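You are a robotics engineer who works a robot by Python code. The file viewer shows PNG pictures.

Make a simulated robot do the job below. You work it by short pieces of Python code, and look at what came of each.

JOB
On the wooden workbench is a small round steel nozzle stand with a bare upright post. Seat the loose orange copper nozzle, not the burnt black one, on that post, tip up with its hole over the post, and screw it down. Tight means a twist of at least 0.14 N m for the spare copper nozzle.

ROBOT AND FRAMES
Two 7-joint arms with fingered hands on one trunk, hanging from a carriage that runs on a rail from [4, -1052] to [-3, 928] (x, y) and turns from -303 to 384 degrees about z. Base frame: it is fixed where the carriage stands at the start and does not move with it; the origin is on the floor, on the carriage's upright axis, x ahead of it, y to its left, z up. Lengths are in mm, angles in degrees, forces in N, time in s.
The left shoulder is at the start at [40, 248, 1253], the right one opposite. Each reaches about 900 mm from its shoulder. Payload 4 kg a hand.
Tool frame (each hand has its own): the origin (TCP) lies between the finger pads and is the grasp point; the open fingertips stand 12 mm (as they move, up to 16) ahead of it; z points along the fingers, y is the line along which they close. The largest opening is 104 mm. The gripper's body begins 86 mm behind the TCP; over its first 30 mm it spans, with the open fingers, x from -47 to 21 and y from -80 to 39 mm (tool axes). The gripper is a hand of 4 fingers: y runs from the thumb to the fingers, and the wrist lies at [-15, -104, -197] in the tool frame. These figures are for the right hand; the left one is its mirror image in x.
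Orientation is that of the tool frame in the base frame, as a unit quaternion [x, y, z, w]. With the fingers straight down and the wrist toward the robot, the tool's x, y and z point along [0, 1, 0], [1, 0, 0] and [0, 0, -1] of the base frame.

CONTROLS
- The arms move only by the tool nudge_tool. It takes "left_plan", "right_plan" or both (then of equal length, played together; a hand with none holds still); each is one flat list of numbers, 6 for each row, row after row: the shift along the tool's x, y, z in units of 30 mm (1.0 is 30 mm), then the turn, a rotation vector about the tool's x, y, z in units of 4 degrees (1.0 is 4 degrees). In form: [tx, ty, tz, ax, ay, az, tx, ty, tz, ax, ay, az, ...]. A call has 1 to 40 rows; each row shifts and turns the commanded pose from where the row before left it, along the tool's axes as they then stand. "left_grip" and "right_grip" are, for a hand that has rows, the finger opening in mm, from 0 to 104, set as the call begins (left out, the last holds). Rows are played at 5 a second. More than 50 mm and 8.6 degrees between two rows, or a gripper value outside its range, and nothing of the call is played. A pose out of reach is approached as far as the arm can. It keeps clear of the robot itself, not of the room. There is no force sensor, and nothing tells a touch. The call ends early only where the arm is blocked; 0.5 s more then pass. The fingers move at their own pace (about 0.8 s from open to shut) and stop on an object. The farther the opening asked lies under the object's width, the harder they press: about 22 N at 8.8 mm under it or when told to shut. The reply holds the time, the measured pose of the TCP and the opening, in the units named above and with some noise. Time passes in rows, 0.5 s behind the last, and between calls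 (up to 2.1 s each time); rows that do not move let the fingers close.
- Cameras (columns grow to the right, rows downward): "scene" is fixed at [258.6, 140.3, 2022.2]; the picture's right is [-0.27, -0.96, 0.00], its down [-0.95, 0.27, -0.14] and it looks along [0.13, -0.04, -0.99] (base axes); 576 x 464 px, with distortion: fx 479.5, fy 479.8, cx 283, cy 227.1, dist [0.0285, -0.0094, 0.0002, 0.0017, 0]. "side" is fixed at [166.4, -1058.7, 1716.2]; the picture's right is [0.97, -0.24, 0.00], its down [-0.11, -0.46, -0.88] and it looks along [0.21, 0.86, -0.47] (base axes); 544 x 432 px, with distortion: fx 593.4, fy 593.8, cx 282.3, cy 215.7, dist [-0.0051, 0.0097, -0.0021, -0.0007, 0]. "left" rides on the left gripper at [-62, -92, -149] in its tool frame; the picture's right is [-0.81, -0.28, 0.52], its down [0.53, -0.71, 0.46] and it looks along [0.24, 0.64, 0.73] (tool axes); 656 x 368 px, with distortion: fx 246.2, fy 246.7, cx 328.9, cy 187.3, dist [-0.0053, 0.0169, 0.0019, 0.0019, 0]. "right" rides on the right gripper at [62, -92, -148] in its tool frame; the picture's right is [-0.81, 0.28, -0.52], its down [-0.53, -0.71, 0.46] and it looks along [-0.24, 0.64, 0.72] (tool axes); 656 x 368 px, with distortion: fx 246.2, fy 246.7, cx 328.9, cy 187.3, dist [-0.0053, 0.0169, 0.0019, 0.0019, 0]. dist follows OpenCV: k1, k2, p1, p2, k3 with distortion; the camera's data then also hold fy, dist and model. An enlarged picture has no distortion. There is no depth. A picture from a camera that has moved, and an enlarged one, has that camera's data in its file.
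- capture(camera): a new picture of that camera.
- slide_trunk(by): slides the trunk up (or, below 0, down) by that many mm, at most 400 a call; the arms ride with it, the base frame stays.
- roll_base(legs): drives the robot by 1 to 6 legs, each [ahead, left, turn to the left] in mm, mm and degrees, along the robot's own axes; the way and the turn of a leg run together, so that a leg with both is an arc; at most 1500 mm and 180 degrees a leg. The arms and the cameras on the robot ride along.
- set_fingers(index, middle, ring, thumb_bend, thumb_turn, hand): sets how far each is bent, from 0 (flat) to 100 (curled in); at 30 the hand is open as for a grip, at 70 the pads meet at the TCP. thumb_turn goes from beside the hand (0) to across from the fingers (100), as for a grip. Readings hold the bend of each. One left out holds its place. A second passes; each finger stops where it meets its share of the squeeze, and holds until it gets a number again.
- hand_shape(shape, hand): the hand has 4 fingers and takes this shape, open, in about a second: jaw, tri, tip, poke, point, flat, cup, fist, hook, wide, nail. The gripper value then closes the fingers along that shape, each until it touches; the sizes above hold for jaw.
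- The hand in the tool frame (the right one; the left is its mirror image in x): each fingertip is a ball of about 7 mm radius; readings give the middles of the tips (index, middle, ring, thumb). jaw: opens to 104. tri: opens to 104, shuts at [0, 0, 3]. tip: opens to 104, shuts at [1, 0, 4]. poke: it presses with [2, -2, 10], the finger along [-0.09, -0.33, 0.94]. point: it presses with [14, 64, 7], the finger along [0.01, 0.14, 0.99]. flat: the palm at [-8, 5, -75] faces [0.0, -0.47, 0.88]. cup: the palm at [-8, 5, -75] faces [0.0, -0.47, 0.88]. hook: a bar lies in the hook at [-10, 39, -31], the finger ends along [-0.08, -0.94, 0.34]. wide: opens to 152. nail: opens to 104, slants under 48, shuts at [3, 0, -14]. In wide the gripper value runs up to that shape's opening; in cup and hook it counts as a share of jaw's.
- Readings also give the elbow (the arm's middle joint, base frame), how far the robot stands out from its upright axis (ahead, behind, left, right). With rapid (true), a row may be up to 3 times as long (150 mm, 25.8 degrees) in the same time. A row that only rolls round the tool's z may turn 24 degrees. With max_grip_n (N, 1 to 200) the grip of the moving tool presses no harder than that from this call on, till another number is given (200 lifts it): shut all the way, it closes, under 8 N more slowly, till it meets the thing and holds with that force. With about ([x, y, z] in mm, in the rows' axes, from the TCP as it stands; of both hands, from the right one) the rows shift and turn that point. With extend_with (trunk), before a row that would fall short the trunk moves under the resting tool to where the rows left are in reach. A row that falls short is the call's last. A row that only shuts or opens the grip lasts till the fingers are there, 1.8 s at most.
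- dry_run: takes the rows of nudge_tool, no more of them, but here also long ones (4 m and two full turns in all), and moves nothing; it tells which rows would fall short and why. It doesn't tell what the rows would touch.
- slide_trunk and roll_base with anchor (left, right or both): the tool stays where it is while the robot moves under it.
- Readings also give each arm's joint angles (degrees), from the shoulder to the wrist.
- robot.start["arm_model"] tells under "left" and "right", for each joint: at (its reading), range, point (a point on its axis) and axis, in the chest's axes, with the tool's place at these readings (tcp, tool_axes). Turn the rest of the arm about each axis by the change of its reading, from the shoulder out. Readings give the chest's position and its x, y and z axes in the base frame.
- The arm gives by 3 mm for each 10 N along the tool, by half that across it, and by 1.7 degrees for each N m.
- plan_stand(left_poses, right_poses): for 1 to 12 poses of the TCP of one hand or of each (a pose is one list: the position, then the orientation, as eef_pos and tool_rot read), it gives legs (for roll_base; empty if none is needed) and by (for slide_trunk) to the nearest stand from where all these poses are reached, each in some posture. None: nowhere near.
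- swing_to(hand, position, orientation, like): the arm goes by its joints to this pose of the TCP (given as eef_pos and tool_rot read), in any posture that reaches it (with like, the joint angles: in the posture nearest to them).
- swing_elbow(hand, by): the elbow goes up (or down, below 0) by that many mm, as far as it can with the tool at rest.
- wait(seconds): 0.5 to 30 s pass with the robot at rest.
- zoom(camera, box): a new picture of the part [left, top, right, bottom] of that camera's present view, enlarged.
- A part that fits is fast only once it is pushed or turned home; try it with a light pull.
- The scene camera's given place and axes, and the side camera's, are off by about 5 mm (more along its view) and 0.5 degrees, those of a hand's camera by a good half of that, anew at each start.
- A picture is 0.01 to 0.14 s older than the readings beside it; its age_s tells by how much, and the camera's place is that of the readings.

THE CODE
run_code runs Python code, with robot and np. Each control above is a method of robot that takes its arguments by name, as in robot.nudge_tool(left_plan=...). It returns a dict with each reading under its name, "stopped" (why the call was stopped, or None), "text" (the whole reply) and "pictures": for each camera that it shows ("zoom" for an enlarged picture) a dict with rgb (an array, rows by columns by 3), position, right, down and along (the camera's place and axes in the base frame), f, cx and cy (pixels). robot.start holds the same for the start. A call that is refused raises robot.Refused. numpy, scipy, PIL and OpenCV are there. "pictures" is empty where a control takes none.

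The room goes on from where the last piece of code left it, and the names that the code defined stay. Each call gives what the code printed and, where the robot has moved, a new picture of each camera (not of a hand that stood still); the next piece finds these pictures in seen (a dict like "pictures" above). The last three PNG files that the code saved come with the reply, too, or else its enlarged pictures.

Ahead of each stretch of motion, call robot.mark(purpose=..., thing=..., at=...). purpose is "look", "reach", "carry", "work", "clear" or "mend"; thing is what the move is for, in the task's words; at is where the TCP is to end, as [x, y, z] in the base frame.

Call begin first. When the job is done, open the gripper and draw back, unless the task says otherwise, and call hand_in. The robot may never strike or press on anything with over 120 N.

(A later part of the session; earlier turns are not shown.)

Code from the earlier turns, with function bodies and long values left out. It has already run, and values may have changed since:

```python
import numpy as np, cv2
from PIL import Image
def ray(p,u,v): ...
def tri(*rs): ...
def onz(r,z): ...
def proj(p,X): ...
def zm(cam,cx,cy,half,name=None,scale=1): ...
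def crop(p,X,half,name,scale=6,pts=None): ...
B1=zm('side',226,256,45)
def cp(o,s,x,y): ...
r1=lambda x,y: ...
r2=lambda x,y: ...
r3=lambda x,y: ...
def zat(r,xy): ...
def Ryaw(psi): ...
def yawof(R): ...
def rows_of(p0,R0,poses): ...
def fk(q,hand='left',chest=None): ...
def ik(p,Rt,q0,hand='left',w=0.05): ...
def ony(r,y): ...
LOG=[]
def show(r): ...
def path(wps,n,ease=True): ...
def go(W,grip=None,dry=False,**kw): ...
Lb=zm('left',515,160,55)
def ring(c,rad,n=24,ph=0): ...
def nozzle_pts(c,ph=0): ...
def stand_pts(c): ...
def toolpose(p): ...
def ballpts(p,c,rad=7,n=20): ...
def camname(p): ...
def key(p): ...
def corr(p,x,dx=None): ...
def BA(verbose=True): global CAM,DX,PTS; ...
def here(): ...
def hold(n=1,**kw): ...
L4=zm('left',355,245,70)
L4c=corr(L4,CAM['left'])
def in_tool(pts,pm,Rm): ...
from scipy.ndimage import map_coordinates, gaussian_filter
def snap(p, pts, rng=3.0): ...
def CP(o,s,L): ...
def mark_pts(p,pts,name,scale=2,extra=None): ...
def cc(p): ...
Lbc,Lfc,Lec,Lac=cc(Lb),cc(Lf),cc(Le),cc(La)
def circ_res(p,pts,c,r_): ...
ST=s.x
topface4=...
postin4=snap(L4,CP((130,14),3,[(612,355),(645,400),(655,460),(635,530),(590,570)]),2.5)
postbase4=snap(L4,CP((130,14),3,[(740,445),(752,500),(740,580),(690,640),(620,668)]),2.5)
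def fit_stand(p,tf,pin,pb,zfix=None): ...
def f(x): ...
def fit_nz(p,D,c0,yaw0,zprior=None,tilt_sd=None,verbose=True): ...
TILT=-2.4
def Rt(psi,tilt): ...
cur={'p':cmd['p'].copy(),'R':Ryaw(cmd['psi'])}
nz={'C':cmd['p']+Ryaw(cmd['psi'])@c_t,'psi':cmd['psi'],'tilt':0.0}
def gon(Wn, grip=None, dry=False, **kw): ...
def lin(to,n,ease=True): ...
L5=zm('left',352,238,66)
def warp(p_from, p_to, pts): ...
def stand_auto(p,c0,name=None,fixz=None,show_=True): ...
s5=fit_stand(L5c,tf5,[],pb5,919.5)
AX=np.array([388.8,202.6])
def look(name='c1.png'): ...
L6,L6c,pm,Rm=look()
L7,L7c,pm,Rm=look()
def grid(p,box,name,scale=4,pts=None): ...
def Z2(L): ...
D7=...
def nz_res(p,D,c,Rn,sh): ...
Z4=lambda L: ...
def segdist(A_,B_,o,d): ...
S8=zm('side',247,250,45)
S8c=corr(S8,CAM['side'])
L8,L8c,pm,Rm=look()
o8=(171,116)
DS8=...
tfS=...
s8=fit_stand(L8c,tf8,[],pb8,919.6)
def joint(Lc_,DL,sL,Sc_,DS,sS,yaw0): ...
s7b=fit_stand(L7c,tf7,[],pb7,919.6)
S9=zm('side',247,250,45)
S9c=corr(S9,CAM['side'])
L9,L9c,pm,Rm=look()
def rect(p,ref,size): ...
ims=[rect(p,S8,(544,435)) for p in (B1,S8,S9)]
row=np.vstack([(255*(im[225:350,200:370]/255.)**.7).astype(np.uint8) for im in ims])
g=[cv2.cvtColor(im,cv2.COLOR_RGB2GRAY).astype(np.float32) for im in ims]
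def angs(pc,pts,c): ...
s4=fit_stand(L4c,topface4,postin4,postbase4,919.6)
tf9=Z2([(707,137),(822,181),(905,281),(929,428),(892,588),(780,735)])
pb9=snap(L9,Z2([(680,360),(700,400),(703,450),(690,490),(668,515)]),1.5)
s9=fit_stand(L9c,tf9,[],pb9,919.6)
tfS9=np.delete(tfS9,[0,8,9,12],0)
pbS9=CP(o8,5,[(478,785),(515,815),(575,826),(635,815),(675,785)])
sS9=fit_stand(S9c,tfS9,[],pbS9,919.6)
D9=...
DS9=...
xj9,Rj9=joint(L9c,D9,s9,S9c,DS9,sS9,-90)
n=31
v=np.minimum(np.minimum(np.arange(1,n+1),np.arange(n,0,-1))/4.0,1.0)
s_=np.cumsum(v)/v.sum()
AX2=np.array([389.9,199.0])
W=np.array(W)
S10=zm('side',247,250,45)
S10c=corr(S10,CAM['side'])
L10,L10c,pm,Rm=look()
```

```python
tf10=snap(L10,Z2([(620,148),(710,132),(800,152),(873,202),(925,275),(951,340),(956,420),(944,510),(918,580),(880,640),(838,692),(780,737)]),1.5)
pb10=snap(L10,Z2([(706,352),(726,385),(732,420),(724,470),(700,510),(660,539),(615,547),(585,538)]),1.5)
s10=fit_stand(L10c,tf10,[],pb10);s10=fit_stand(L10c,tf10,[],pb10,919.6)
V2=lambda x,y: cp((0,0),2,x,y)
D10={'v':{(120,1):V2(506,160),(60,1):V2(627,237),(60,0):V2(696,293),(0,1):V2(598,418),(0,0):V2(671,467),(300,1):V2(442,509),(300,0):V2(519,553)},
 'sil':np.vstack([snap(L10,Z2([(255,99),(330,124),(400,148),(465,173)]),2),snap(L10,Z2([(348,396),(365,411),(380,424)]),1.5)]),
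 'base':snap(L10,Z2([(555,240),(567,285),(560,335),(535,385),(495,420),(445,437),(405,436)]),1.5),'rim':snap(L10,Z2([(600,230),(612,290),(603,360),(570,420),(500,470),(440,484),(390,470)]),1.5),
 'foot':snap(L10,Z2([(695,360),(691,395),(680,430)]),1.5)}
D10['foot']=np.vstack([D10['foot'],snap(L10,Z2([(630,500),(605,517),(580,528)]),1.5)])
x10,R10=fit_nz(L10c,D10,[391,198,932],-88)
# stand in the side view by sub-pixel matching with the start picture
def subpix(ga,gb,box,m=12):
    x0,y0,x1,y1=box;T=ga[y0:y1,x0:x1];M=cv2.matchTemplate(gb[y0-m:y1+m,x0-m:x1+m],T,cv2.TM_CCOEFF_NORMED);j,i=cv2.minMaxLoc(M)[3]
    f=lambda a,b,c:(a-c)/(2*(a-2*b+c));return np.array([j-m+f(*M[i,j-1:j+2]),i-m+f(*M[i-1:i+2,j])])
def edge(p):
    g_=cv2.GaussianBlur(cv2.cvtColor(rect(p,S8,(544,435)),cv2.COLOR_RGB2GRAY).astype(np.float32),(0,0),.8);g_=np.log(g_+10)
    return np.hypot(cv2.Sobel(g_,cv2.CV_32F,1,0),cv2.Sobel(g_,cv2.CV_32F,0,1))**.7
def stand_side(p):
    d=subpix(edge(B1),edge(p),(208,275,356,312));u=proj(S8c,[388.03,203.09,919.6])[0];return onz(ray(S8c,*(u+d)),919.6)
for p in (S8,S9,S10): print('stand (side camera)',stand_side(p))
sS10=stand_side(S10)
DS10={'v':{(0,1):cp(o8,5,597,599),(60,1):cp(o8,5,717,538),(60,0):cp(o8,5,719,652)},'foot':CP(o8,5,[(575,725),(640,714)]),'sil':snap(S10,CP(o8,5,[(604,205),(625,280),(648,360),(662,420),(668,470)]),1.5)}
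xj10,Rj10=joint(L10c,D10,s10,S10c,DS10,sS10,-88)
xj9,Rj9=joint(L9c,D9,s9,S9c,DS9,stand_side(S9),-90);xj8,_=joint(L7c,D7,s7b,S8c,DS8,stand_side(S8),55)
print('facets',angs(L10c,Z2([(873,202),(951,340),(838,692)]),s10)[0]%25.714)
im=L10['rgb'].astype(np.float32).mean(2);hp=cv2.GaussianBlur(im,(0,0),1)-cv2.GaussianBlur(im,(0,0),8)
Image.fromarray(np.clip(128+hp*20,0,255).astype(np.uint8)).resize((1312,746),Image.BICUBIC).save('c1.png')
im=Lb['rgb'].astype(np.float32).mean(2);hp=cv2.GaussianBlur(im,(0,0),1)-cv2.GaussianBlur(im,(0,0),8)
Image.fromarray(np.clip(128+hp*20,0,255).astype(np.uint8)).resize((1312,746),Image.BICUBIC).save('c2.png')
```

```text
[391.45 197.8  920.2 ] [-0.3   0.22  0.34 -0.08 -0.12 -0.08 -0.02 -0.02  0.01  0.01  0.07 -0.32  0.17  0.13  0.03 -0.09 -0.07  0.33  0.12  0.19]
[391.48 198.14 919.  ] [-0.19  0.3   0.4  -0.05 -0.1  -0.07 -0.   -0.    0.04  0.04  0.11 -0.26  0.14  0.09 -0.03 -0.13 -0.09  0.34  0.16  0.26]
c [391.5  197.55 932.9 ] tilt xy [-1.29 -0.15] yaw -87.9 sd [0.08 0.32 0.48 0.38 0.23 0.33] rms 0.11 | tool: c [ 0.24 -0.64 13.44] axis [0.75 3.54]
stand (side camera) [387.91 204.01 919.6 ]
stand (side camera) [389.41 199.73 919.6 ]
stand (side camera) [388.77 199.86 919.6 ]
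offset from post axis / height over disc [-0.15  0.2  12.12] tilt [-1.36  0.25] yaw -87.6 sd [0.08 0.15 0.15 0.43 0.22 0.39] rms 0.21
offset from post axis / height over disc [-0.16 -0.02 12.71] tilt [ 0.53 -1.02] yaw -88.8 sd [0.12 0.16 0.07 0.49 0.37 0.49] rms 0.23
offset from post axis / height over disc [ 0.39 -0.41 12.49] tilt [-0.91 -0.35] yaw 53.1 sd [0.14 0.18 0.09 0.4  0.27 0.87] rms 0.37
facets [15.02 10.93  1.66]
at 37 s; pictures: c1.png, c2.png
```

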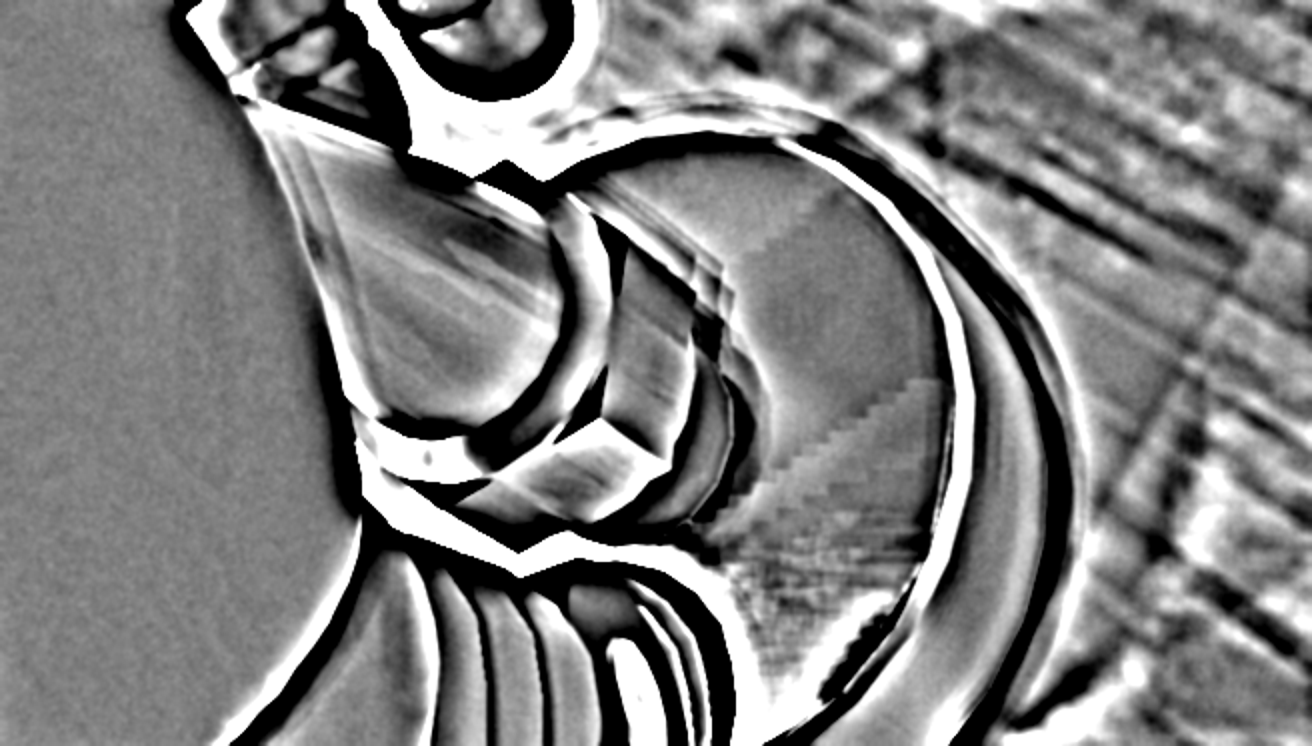

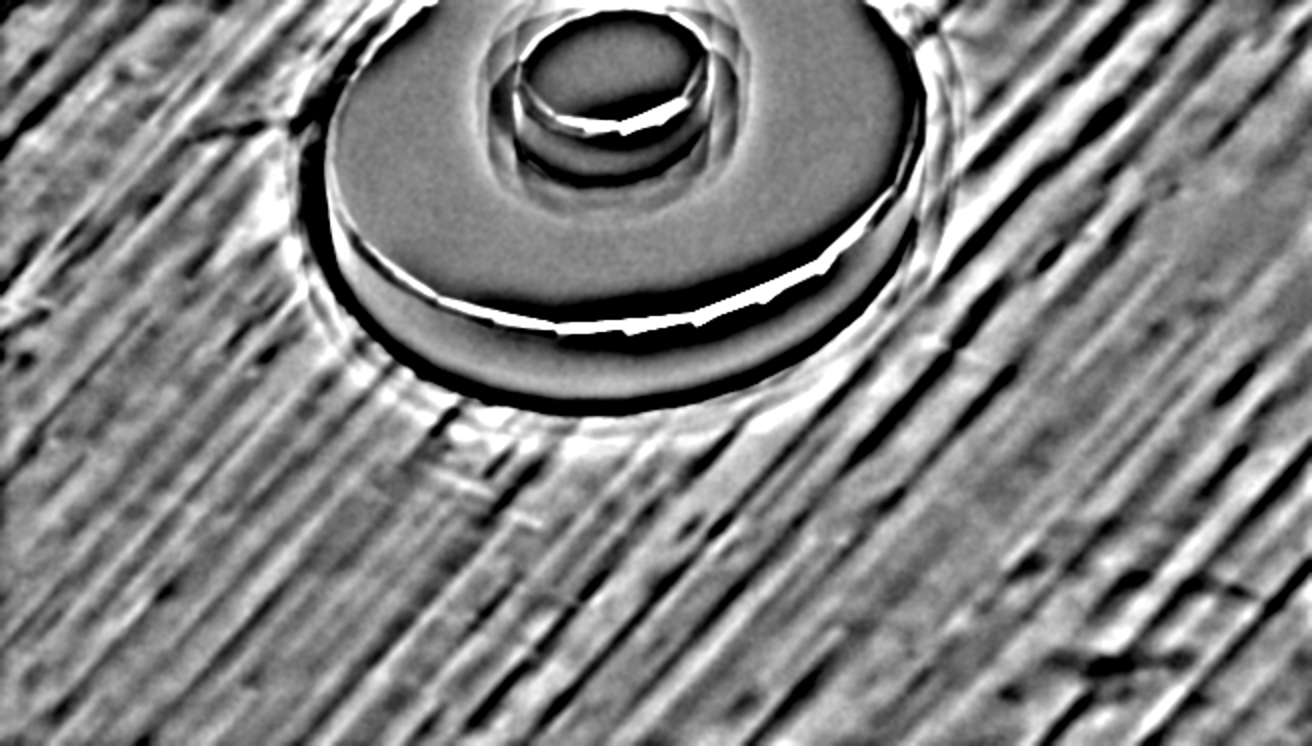

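```python
PER=360/14
def poly_r(th,ph,n,Rv):
    a_=2*np.pi/n;return Rv*np.cos(a_/2)/np.cos((th-ph)%a_-a_/2)
def facet(p,c0=None,Rin=27.4,Rout=28.05,dz=0.75,span=2.4,name=None,zt=None):
    pc=corr(p,CAM['left']);pm,Rm=toolpose(p);ps=np.radians(yawof(Rm))
    if c0 is None: c0=pm+Rm@np.array([0.8,0,12.5]);
    zt=919.6 if zt is None else zt
    g=np.log(gaussian_filter(p['rgb'].astype(float).mean(2),0.6)+15);gy,gx=np.gradient(g);G=np.hypot(gx,gy);G=np.minimum(G,0.06)**0.7
    th=ps+np.radians(np.linspace(-135,-38,130));H,W_=g.shape
    def score(x):
        s=0
        for w,n,Rv,z_ in ((1,14,Rin,zt),(.6,28,Rout,zt-dz)):
            r_=poly_r(th,np.radians(x[2]),n,Rv);q=proj(pc,np.stack([x[0]+r_*np.cos(th),x[1]+r_*np.sin(th),z_+0*th],1))
            s+=w*map_coordinates(G,[q[:,1],q[:,0]],order=1,mode='constant').mean()
        return s
    res=[]
    gx_=np.arange(-span,span+.01,.3)
    from scipy.optimize import minimize
    cand=sorted([(-score([c0[0]+a_,c0[1]+b_,ph]),c0[0]+a_,c0[1]+b_,ph) for a_ in gx_ for b_ in gx_ for ph in np.arange(0,PER,PER/10)])[:12]
    for cnd in cand:
        o=minimize(lambda x:-score(x*[1,1,8]),np.array(cnd[1:])/[1,1,8],method='Nelder-Mead',options=dict(xatol=.01,fatol=1e-5,initial_simplex=np.array(cnd[1:])/[1,1,8]+np.vstack([np.zeros(3),.15*np.eye(3)])));res.append((-o.fun,o.x*[1,1,8]))
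    sc,x=max(res,key=lambda t:t[0])
    if name:
        an=np.radians(x[2]+PER*np.arange(14));mark_pts(p,proj(pc,np.stack([x[0]+Rin*np.cos(an),x[1]+Rin*np.sin(an),zt+0*an],1)),name)
    return np.r_[x[:2],x[2]%PER,sc]
for nm,p in (('L4',L4),('L5',L5),('L6',L6),('L7',L7),('L8',L8),('L9',L9),('L10',L10)):
    print(nm,facet(p,name='c1.png' if nm=='L10' else ('c2.png' if nm=='L8' else None)))
```

```text
L4 [391.28 202.53  14.07   0.18]
L5 [389.62 202.17  13.81   0.19]
L6 [390.36 203.81  16.56   0.18]
L7 [388.61 201.77  15.76   0.18]
L8 [388.53 201.73  15.78   0.18]
L9 [392.65 201.59   1.25   0.2 ]
L10 [391.41 197.96  17.42   0.19]
at 37 s; pictures: c2.png, c1.png
```

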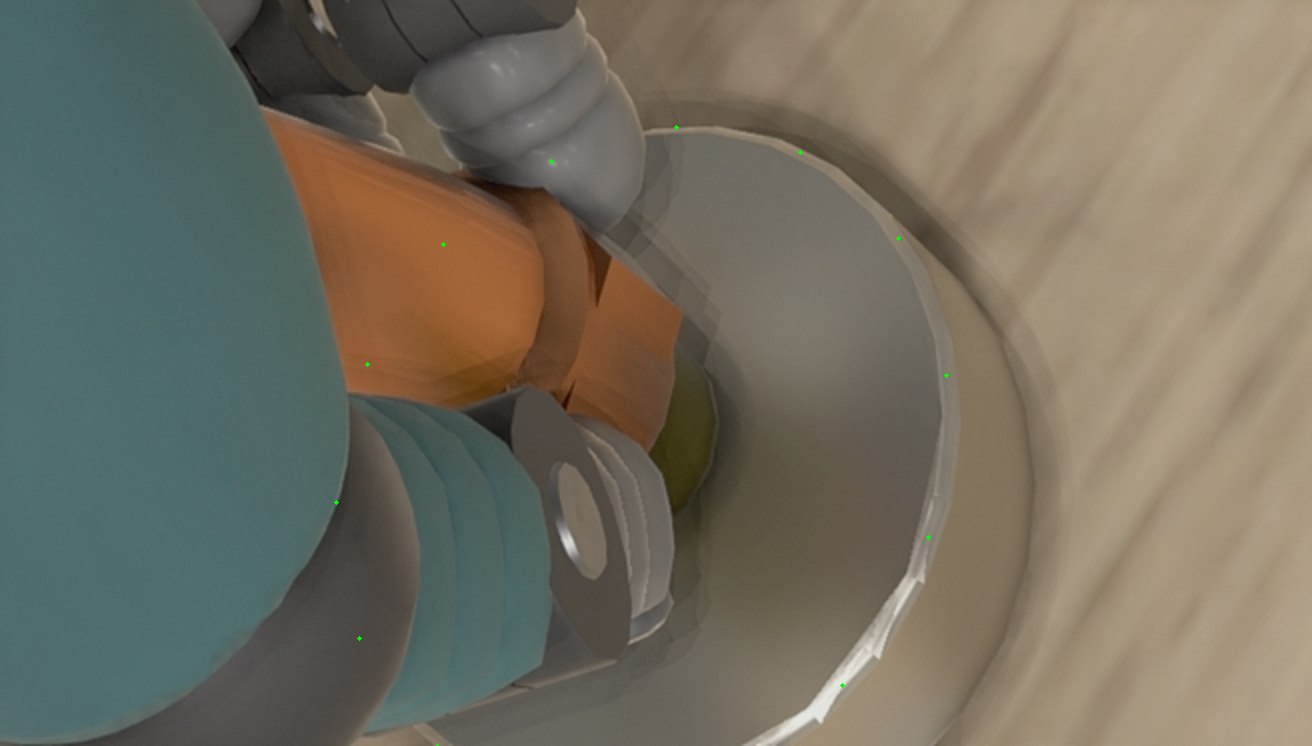

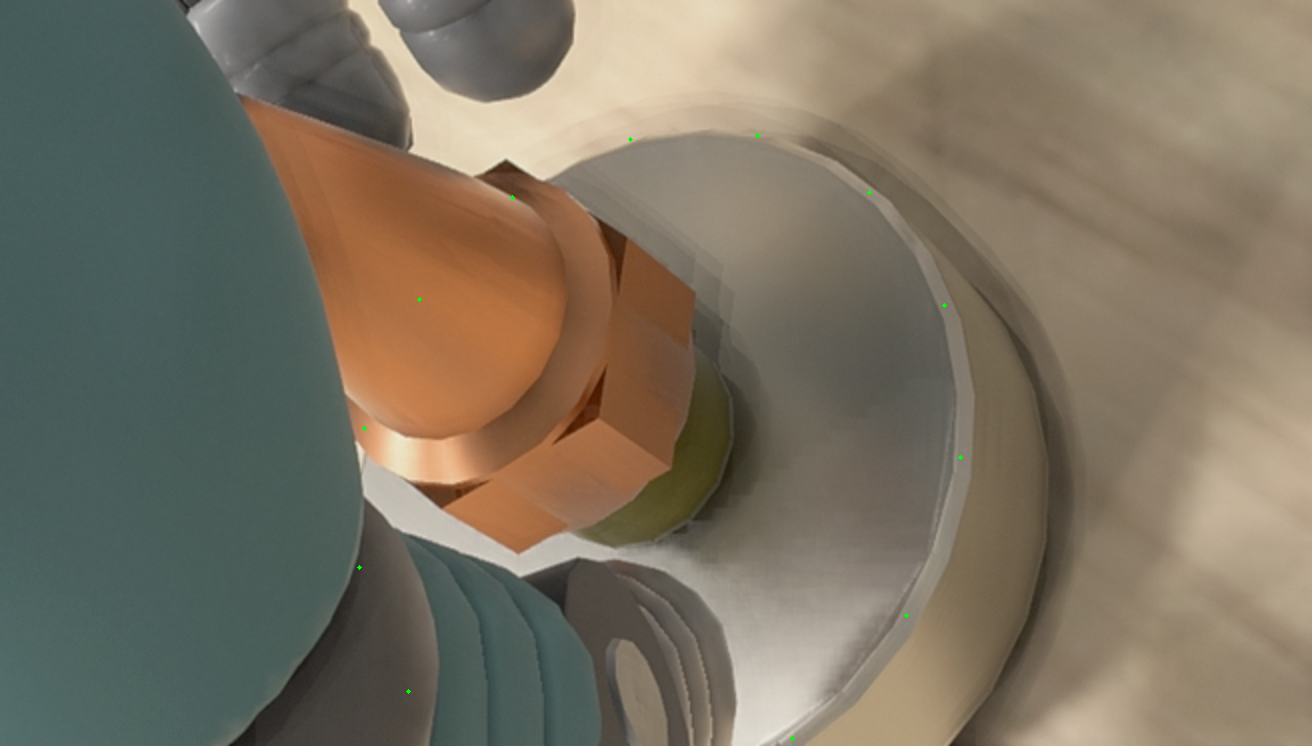

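```python
def unwrap(p,c,r0,r1,a0,a1,z_=919.6,dr=0.04,da=0.125,pc=None):
    pc=corr(p,CAM['left']) if pc is None else pc
    rs=np.arange(r0,r1,dr);an=np.arange(a0,a1,da);A_,R_=np.meshgrid(np.radians(an),rs)
    q=proj(pc,np.stack([c[0]+R_*np.cos(A_),c[1]+R_*np.sin(A_),z_+0*R_],-1).reshape(-1,3)).reshape(*R_.shape,2).astype(np.float32)
    return cv2.remap(p['rgb'],q[...,0],q[...,1],cv2.INTER_CUBIC),rs,an
def strips(items,name):
    out=[]
    for nm,p,c in items:
        ps=yawof(toolpose(p)[1])%360;a0=np.floor((ps+360-150)/12.857)*12.857
        im,rs,an=unwrap(p,c,25.6,29.8,a0,a0+155)
        im2,_,_=unwrap(p,c,7.2,10.2,a0,a0+155)
        im=np.vstack([im,im2]).astype(float);im=np.clip(255*(im/np.percentile(im,97))**.8,0,255).astype(np.uint8).copy()
        for k in range(13):
            x=int(k*12.857/.125);cv2.line(im,(x,100),(x,110),(255,0,0),2);cv2.putText(im,'%d'%round((a0+k*12.857)%360),(x+2,118),0,.4,(255,0,0),1)
        cv2.putText(im,nm,(5,15),0,.6,(0,255,0),2);out.append(im)
    Image.fromarray(np.vstack(out)).save(name)
strips([('L4',L4,s4),('L5',L5,s5),('L7',L7,s7b),('L8',L8,s8),('L9',L9,s9),('L10',L10,s10)],'c1.png')
```

```text
at 37 s; pictures: c1.png
```

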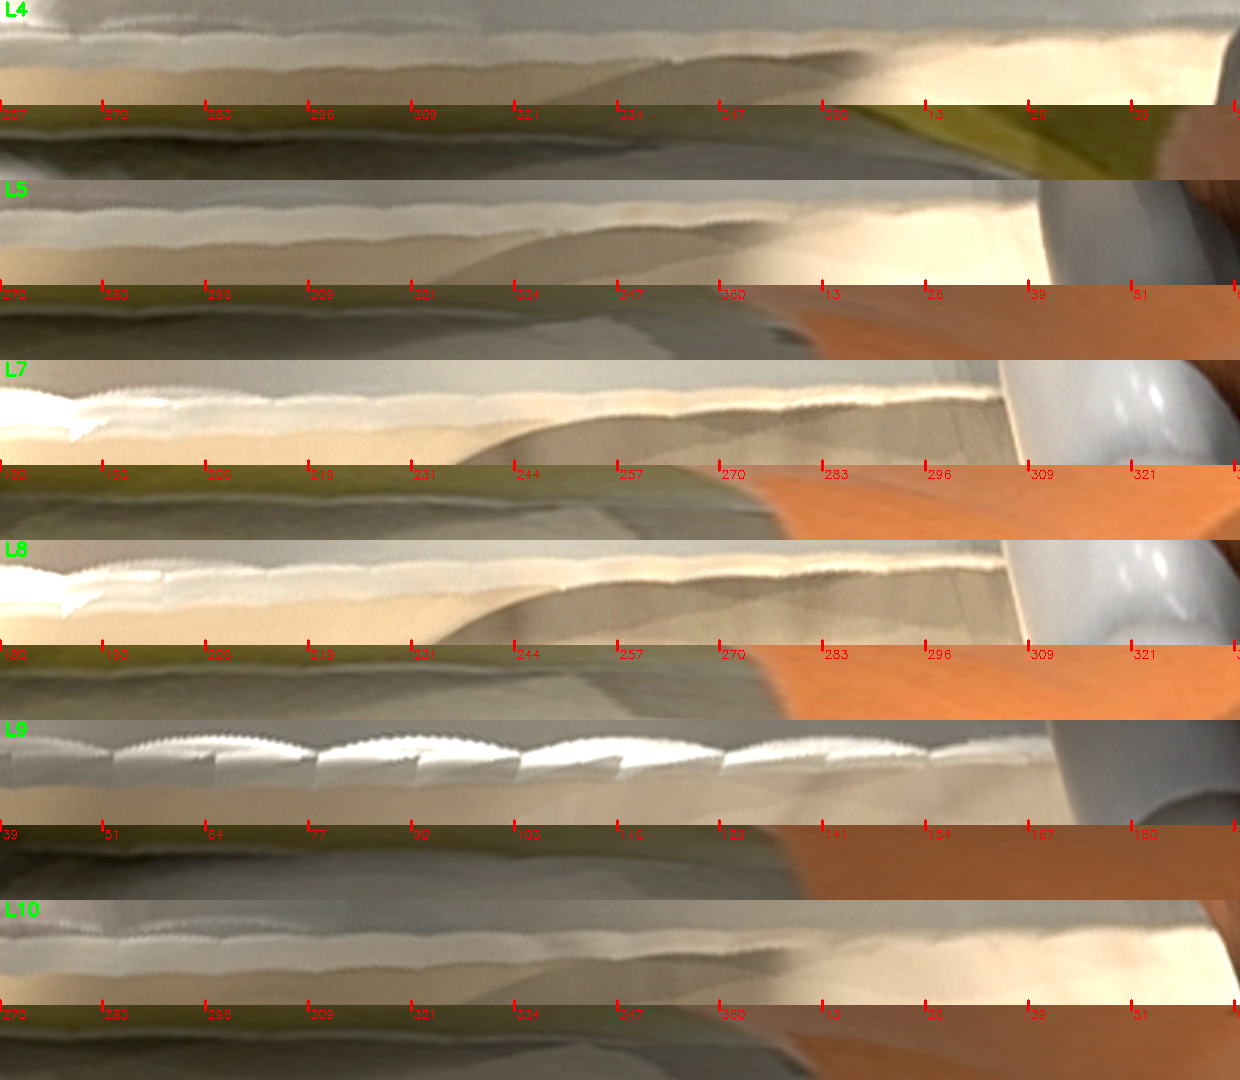

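```python
Cn=cur['p']+cur['R']@np.array([0.5,-0.2,14.2]);print(Cn)
c_t=np.array([0.8,0.0,12.9]);nz['C']=cur['p']+cur['R']@c_t
AX=Cn[:2].copy();Z0=Cn[2]
HIST=[]
def check(tag):
    p,pc,pm,Rm=look();x=facet(p,span=2.1);S_=zm('side',247,250,45)
    HIST.append((tag,p,x,S_,LOG[-1],cur['p'].copy(),nz['psi']))
    print('stand in pic',x[:2],'side',stand_side(S_)[:2],'press mm (reading-cmd)',round(LOG[-1]['left_eef_pos'][2]-cur['p'][2],1))
    strips([('L10',L10,s10)]+[(h[0],h[1],h[2]) for h in HIST[-4:]],'c1.png')
    a_=np.array(Image.fromarray(p['rgb']).crop((120,20,500,373)).resize((760,706),Image.BICUBIC));b_=np.array(Image.fromarray(S_['rgb']).crop((193,155,369,331)).resize((706,706),Image.BICUBIC))
    Image.fromarray((255*(np.hstack([a_,b_])/255.)**.7).astype(np.uint8)).save('c2.png')
robot.mark(purpose='work',thing='orange copper nozzle',at=[389.5,198.5,943])
r=gon(np.array([[*AX,Z0,62,TILT]]*3),grip=0,max_grip_n=20)
W=lin([*AX,Z0-3.6,20,TILT],7);W[:,2]=Z0-3.6*np.minimum(1,np.arange(1,8)/2)
r=gon(W);check('20')
```

```text
[388.9  198.94 930.28]
t 38.6 stopped None | pos [390.2, 199.0, 944.2] cmd [389.4 198.1 943.2] | yaw 62.1 cmd 62.0 zaxis [0.021, 0.034, -0.999]
  width 16.7 bend [65.0, 64.0, 95.0, 62.0, 100.0] tips [[-9.2, 13.1, 3.8], [7.8, 14.8, 4.0], [25.3, -7.5, -56.3], [0.2, -19.3, 3.3]]
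  joints [-7.8, 7.9, -28.2, 116.6, -37.4, -103.4, 81.4] elbow [21.7, 279.3, 1067.8] chest [-0.4, 0.8, 1393.7]
t 40.4 stopped None | pos [389.8, 197.3, 941.9] cmd [388.7 198.  939.6] | yaw 20.2 cmd 20.0 zaxis [0.043, 0.016, -0.999]
  width 13.5 bend [66.0, 65.0, 100.0, 64.0, 100.0] tips [[-9.1, 11.7, 2.3], [10.0, 13.5, 3.4], [25.4, -4.1, -65.7], [-1.1, -14.6, 3.0]]
  joints [-13.1, 27.9, -28.8, 126.8, -16.9, -79.7, 59.4] elbow [1.8, 389.8, 1100.9] chest [-0.5, 0.3, 1391.6]
pic tool [389.47 198.82 942.28] yaw 20.4
stand in pic [389.08 199.72] side [388.87 199.91] press mm (reading-cmd) 2.3
at 40 s; pictures: scene, left, side, c1.png, c2.png
```

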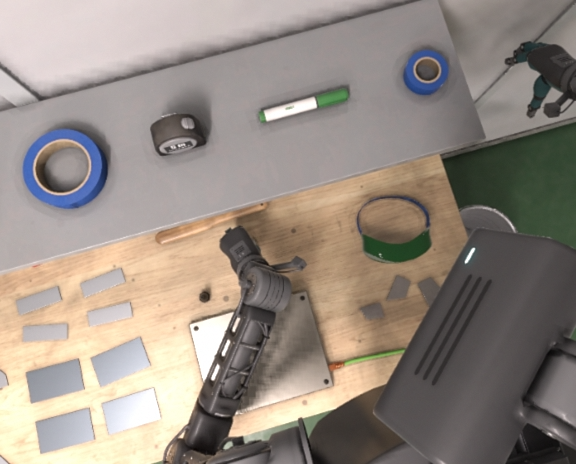

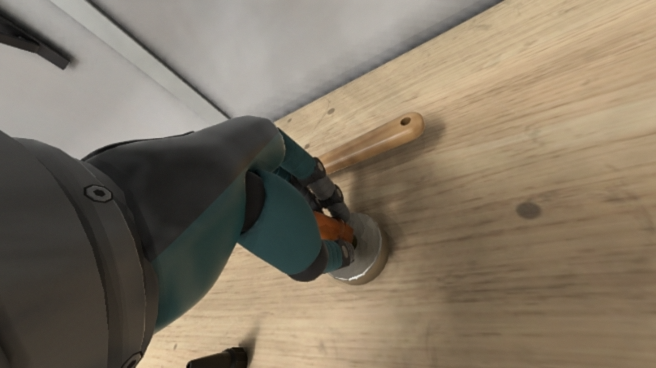

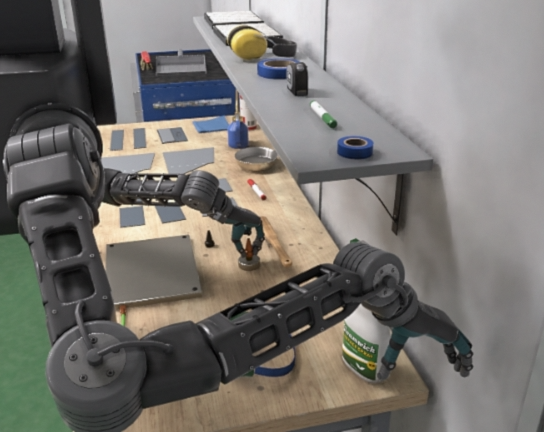

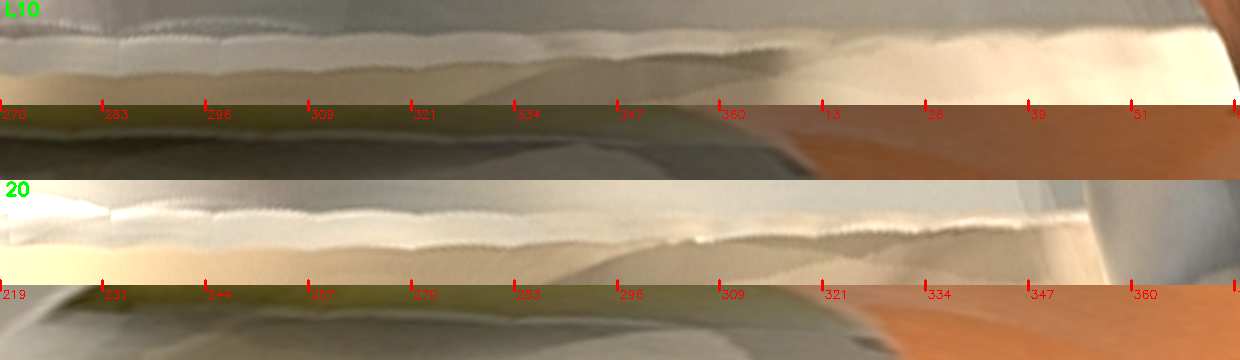

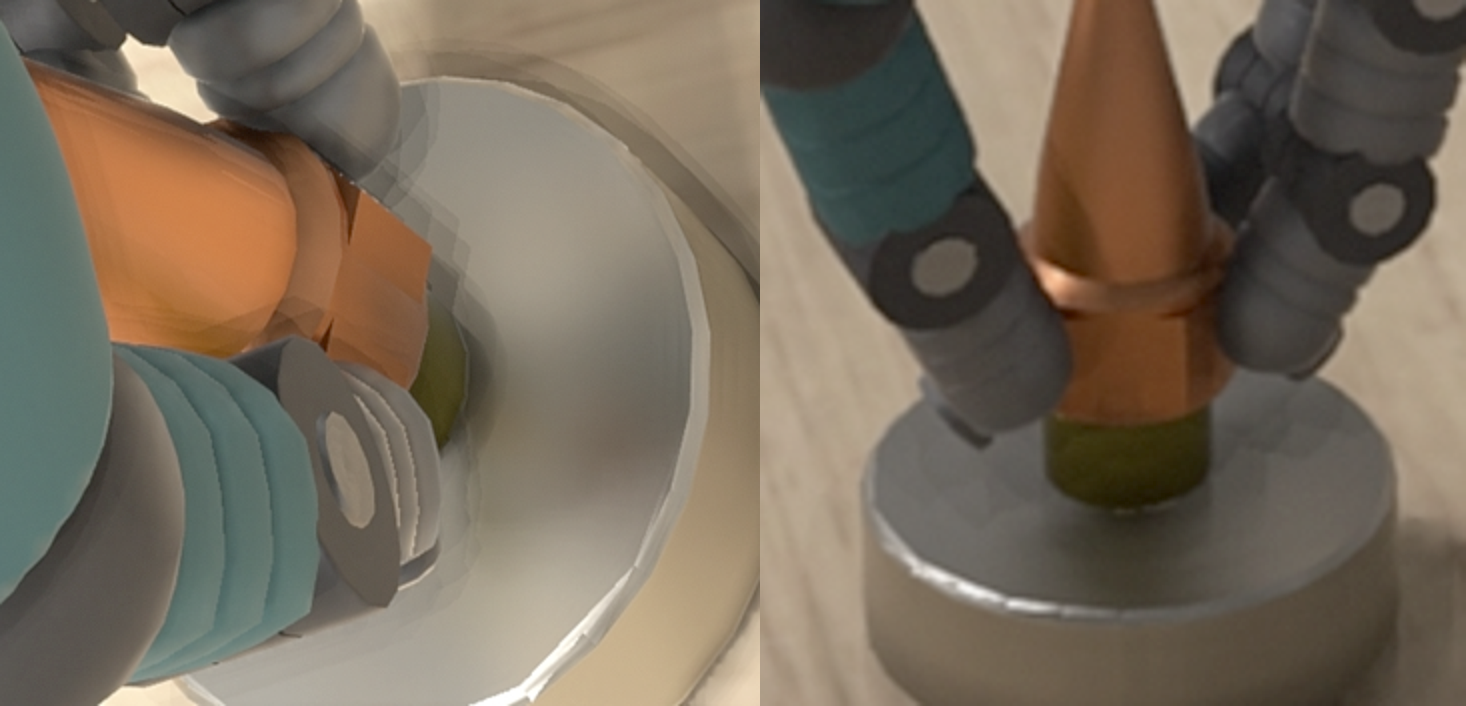

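```python
r=gon(lin([*AX,Z0-4.6,-22,TILT],6));check('-22')
```

```text
t 41.9 stopped None | pos [389.7, 198.2, 941.9] cmd [388.1 198.4 938.6] | yaw -22.0 cmd -22.0 zaxis [0.044, -0.016, -0.999]
  width 13.4 bend [67.0, 65.0, 100.0, 64.0, 100.0] tips [[-9.1, 11.7, 2.3], [10.0, 13.5, 3.4], [25.4, -4.1, -65.7], [-1.1, -14.6, 3.0]]
  joints [-8.8, 51.9, -30.3, 126.7, 16.8, -51.4, 31.7] elbow [32.1, 494.3, 1176.8] chest [-0.7, 0.4, 1391.5]
pic tool [389.28 198.74 942.82] yaw -21.9
stand in pic [389.97 199.94] side [389.06 199.81] press mm (reading-cmd) 3.3
at 42 s; pictures: scene, left, side, c1.png, c2.png
```

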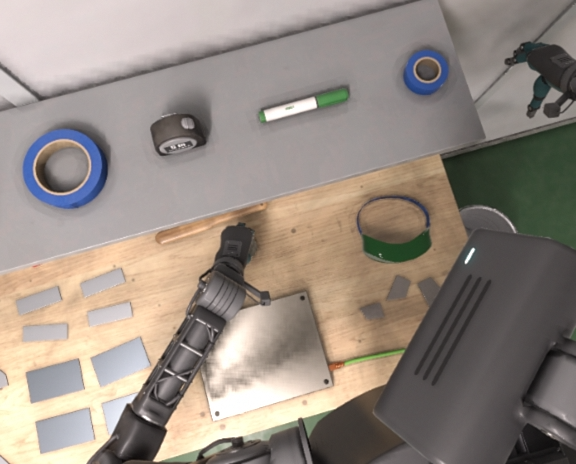

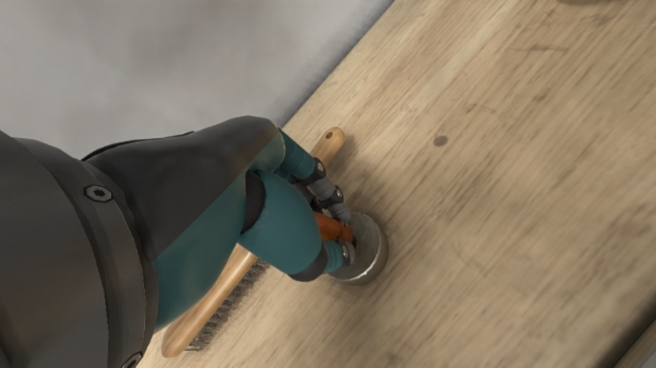

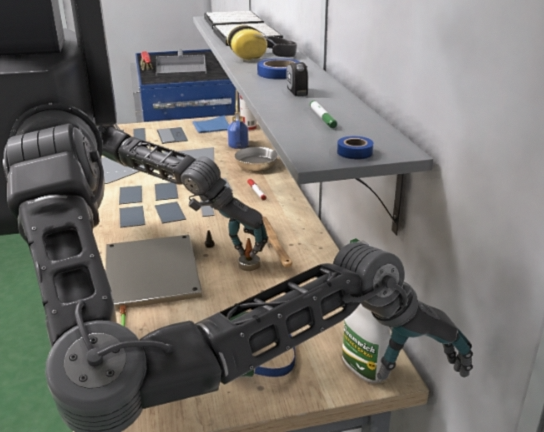

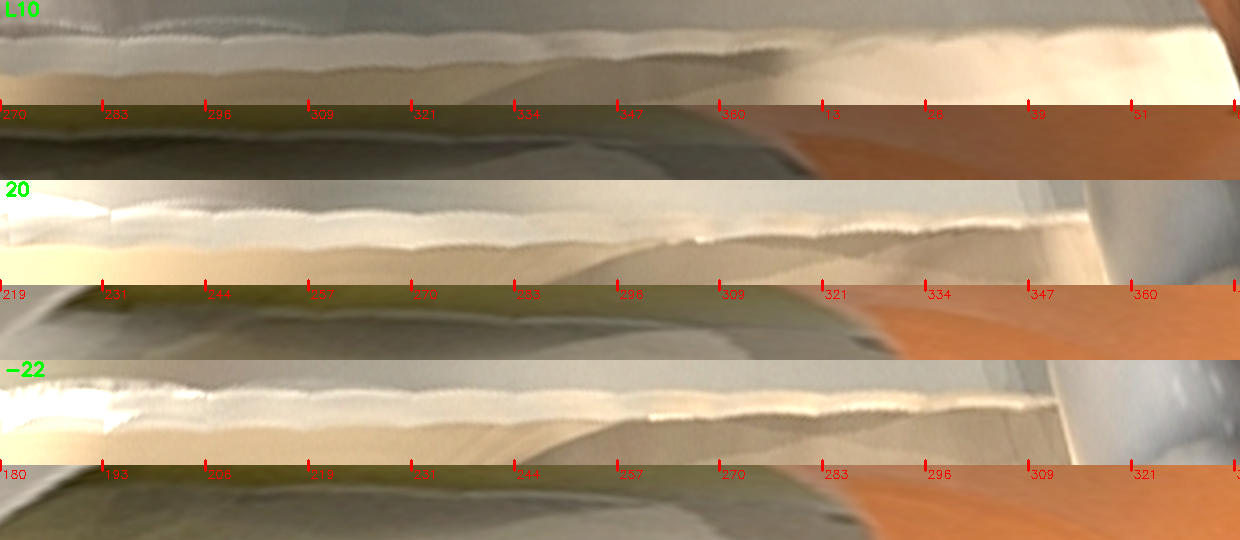

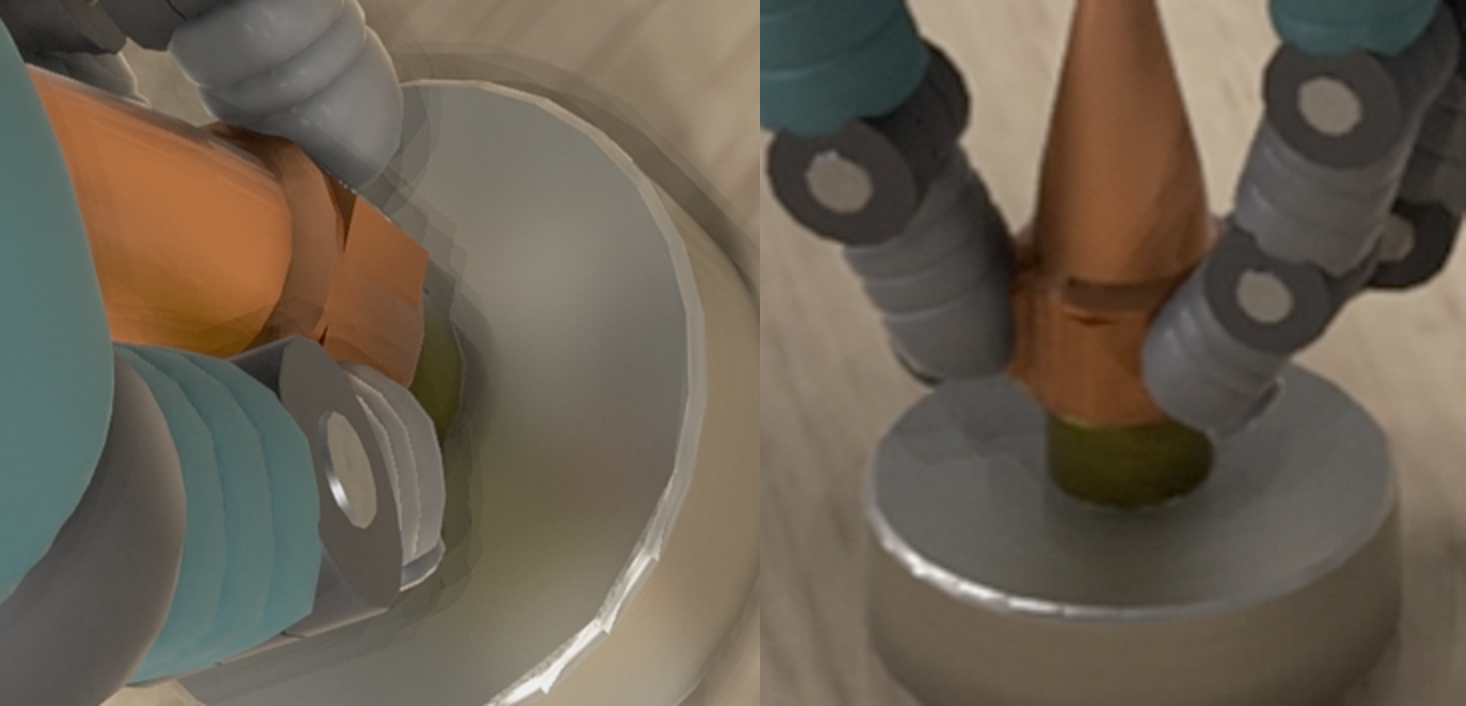

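```python
r=gon(lin([*AX,Z0-5.0,-64,TILT],6));check('-64')
```

```text
t 43.4 stopped None | pos [387.1, 199.6, 941.2] cmd [387.9 199.1 938.2] | yaw -64.0 cmd -64.0 zaxis [0.02, -0.034, -0.999]
  width 13.2 bend [68.0, 65.0, 100.0, 64.0, 100.0] tips [[-9.1, 10.5, 2.6], [10.0, 13.5, 3.4], [25.4, -4.1, -65.7], [0.7, -15.2, 2.7]]
  joints [13.4, 63.8, -47.2, 116.5, 70.1, -39.6, -29.0] elbow [96.5, 528.9, 1237.1] chest [-0.5, 0.3, 1391.5]
pic tool [387.85 199.39 941.85] yaw -63.9
stand in pic [389.07 200.41] side [389.66 199.77] press mm (reading-cmd) 3.0
at 43 s; pictures: scene, left, side, c1.png, c2.png
```

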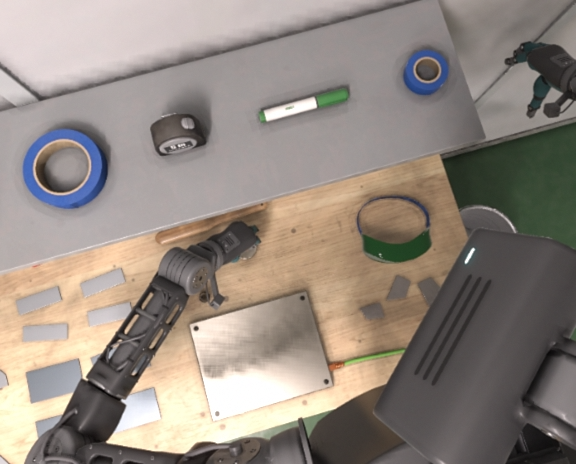

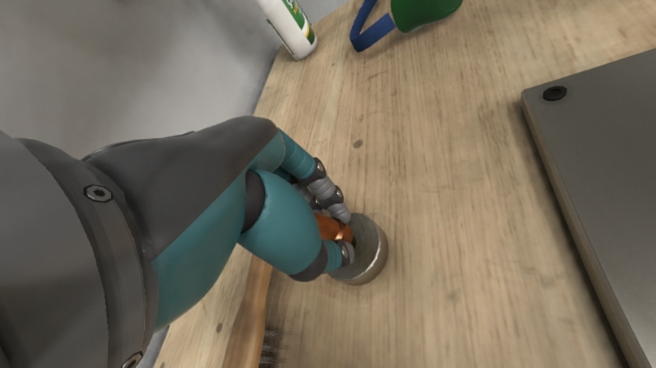

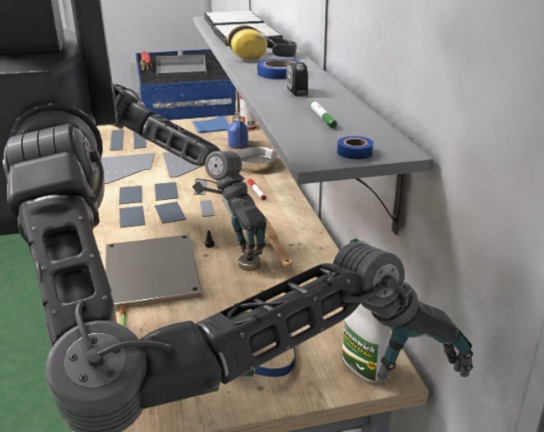

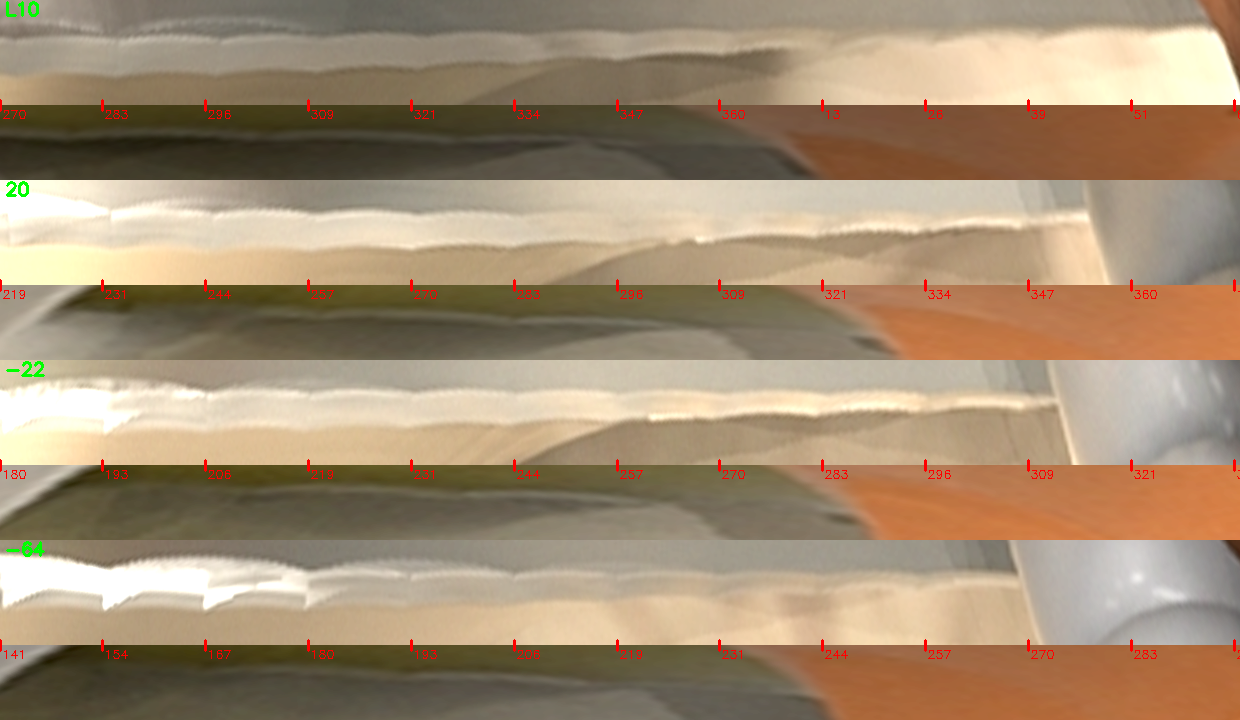

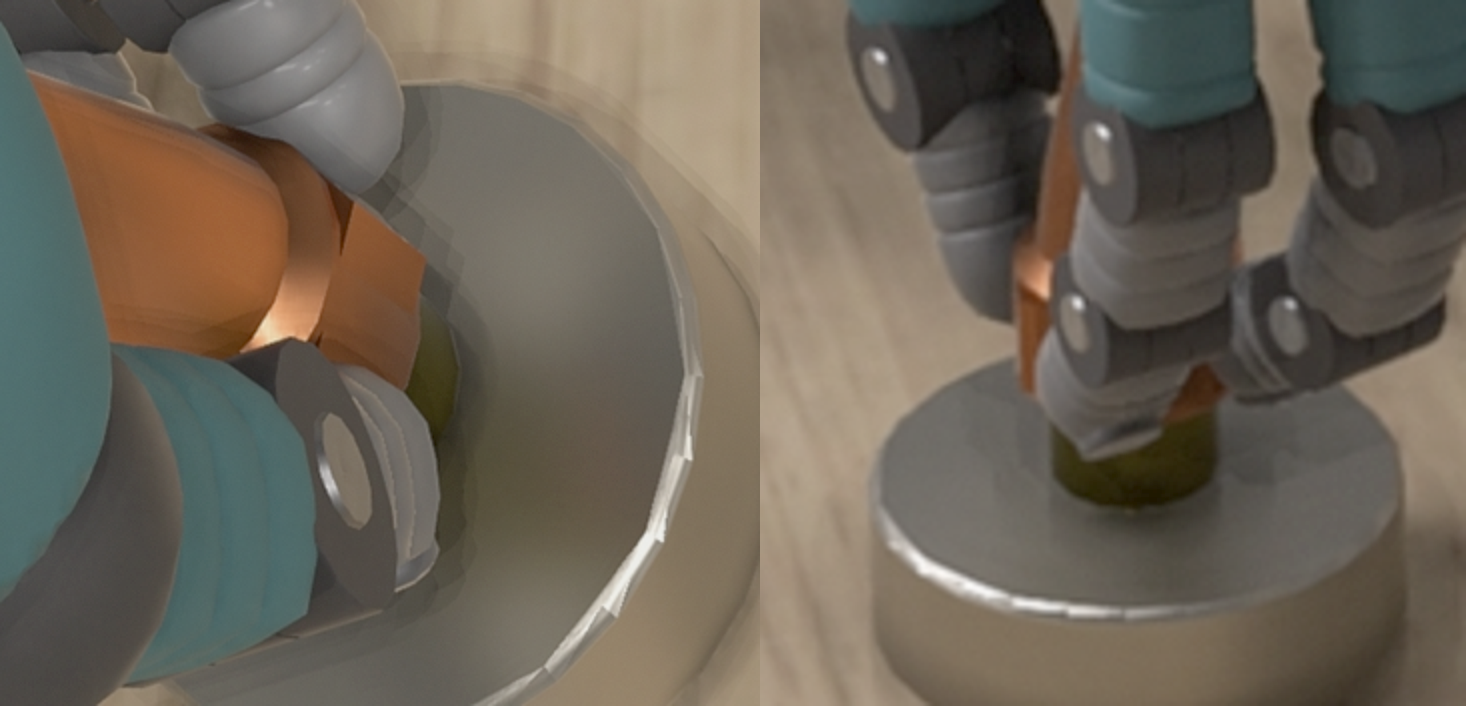

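```python
def set_ct(v):
    global c_t,AX
    c_t=np.array(v,float);nz['C']=cur['p']+cur['R']@c_t;AX=nz['C'][:2].copy();print('axis',AX)
set_ct([1.7,-0.1,12.9])
r=gon(lin([*AX,Z0-5.5,-106,TILT],6));check('-106')
```

```text
axis [389.67 199.42]
t 44.9 stopped None | pos [388.6, 201.8, 941.4] cmd [388.2 200.3 937.7] | yaw -105.9 cmd -106.0 zaxis [-0.012, -0.043, -0.999]
  width 13.2 bend [68.0, 65.0, 100.0, 64.0, 100.0] tips [[-9.1, 10.5, 2.6], [10.0, 13.5, 3.4], [25.4, -4.1, -65.7], [0.7, -15.2, 2.7]]
  joints [26.0, 54.4, -50.9, 101.8, 93.9, -68.0, -79.1] elbow [147.0, 500.1, 1213.0] chest [-0.6, 0.4, 1391.6]
pic tool [388.43 202.02 940.38] yaw -105.7
stand in pic [390.58 201.75] side [389.75 199.79] press mm (reading-cmd) 3.7
at 45 s; pictures: scene, left, side, c1.png, c2.png
```

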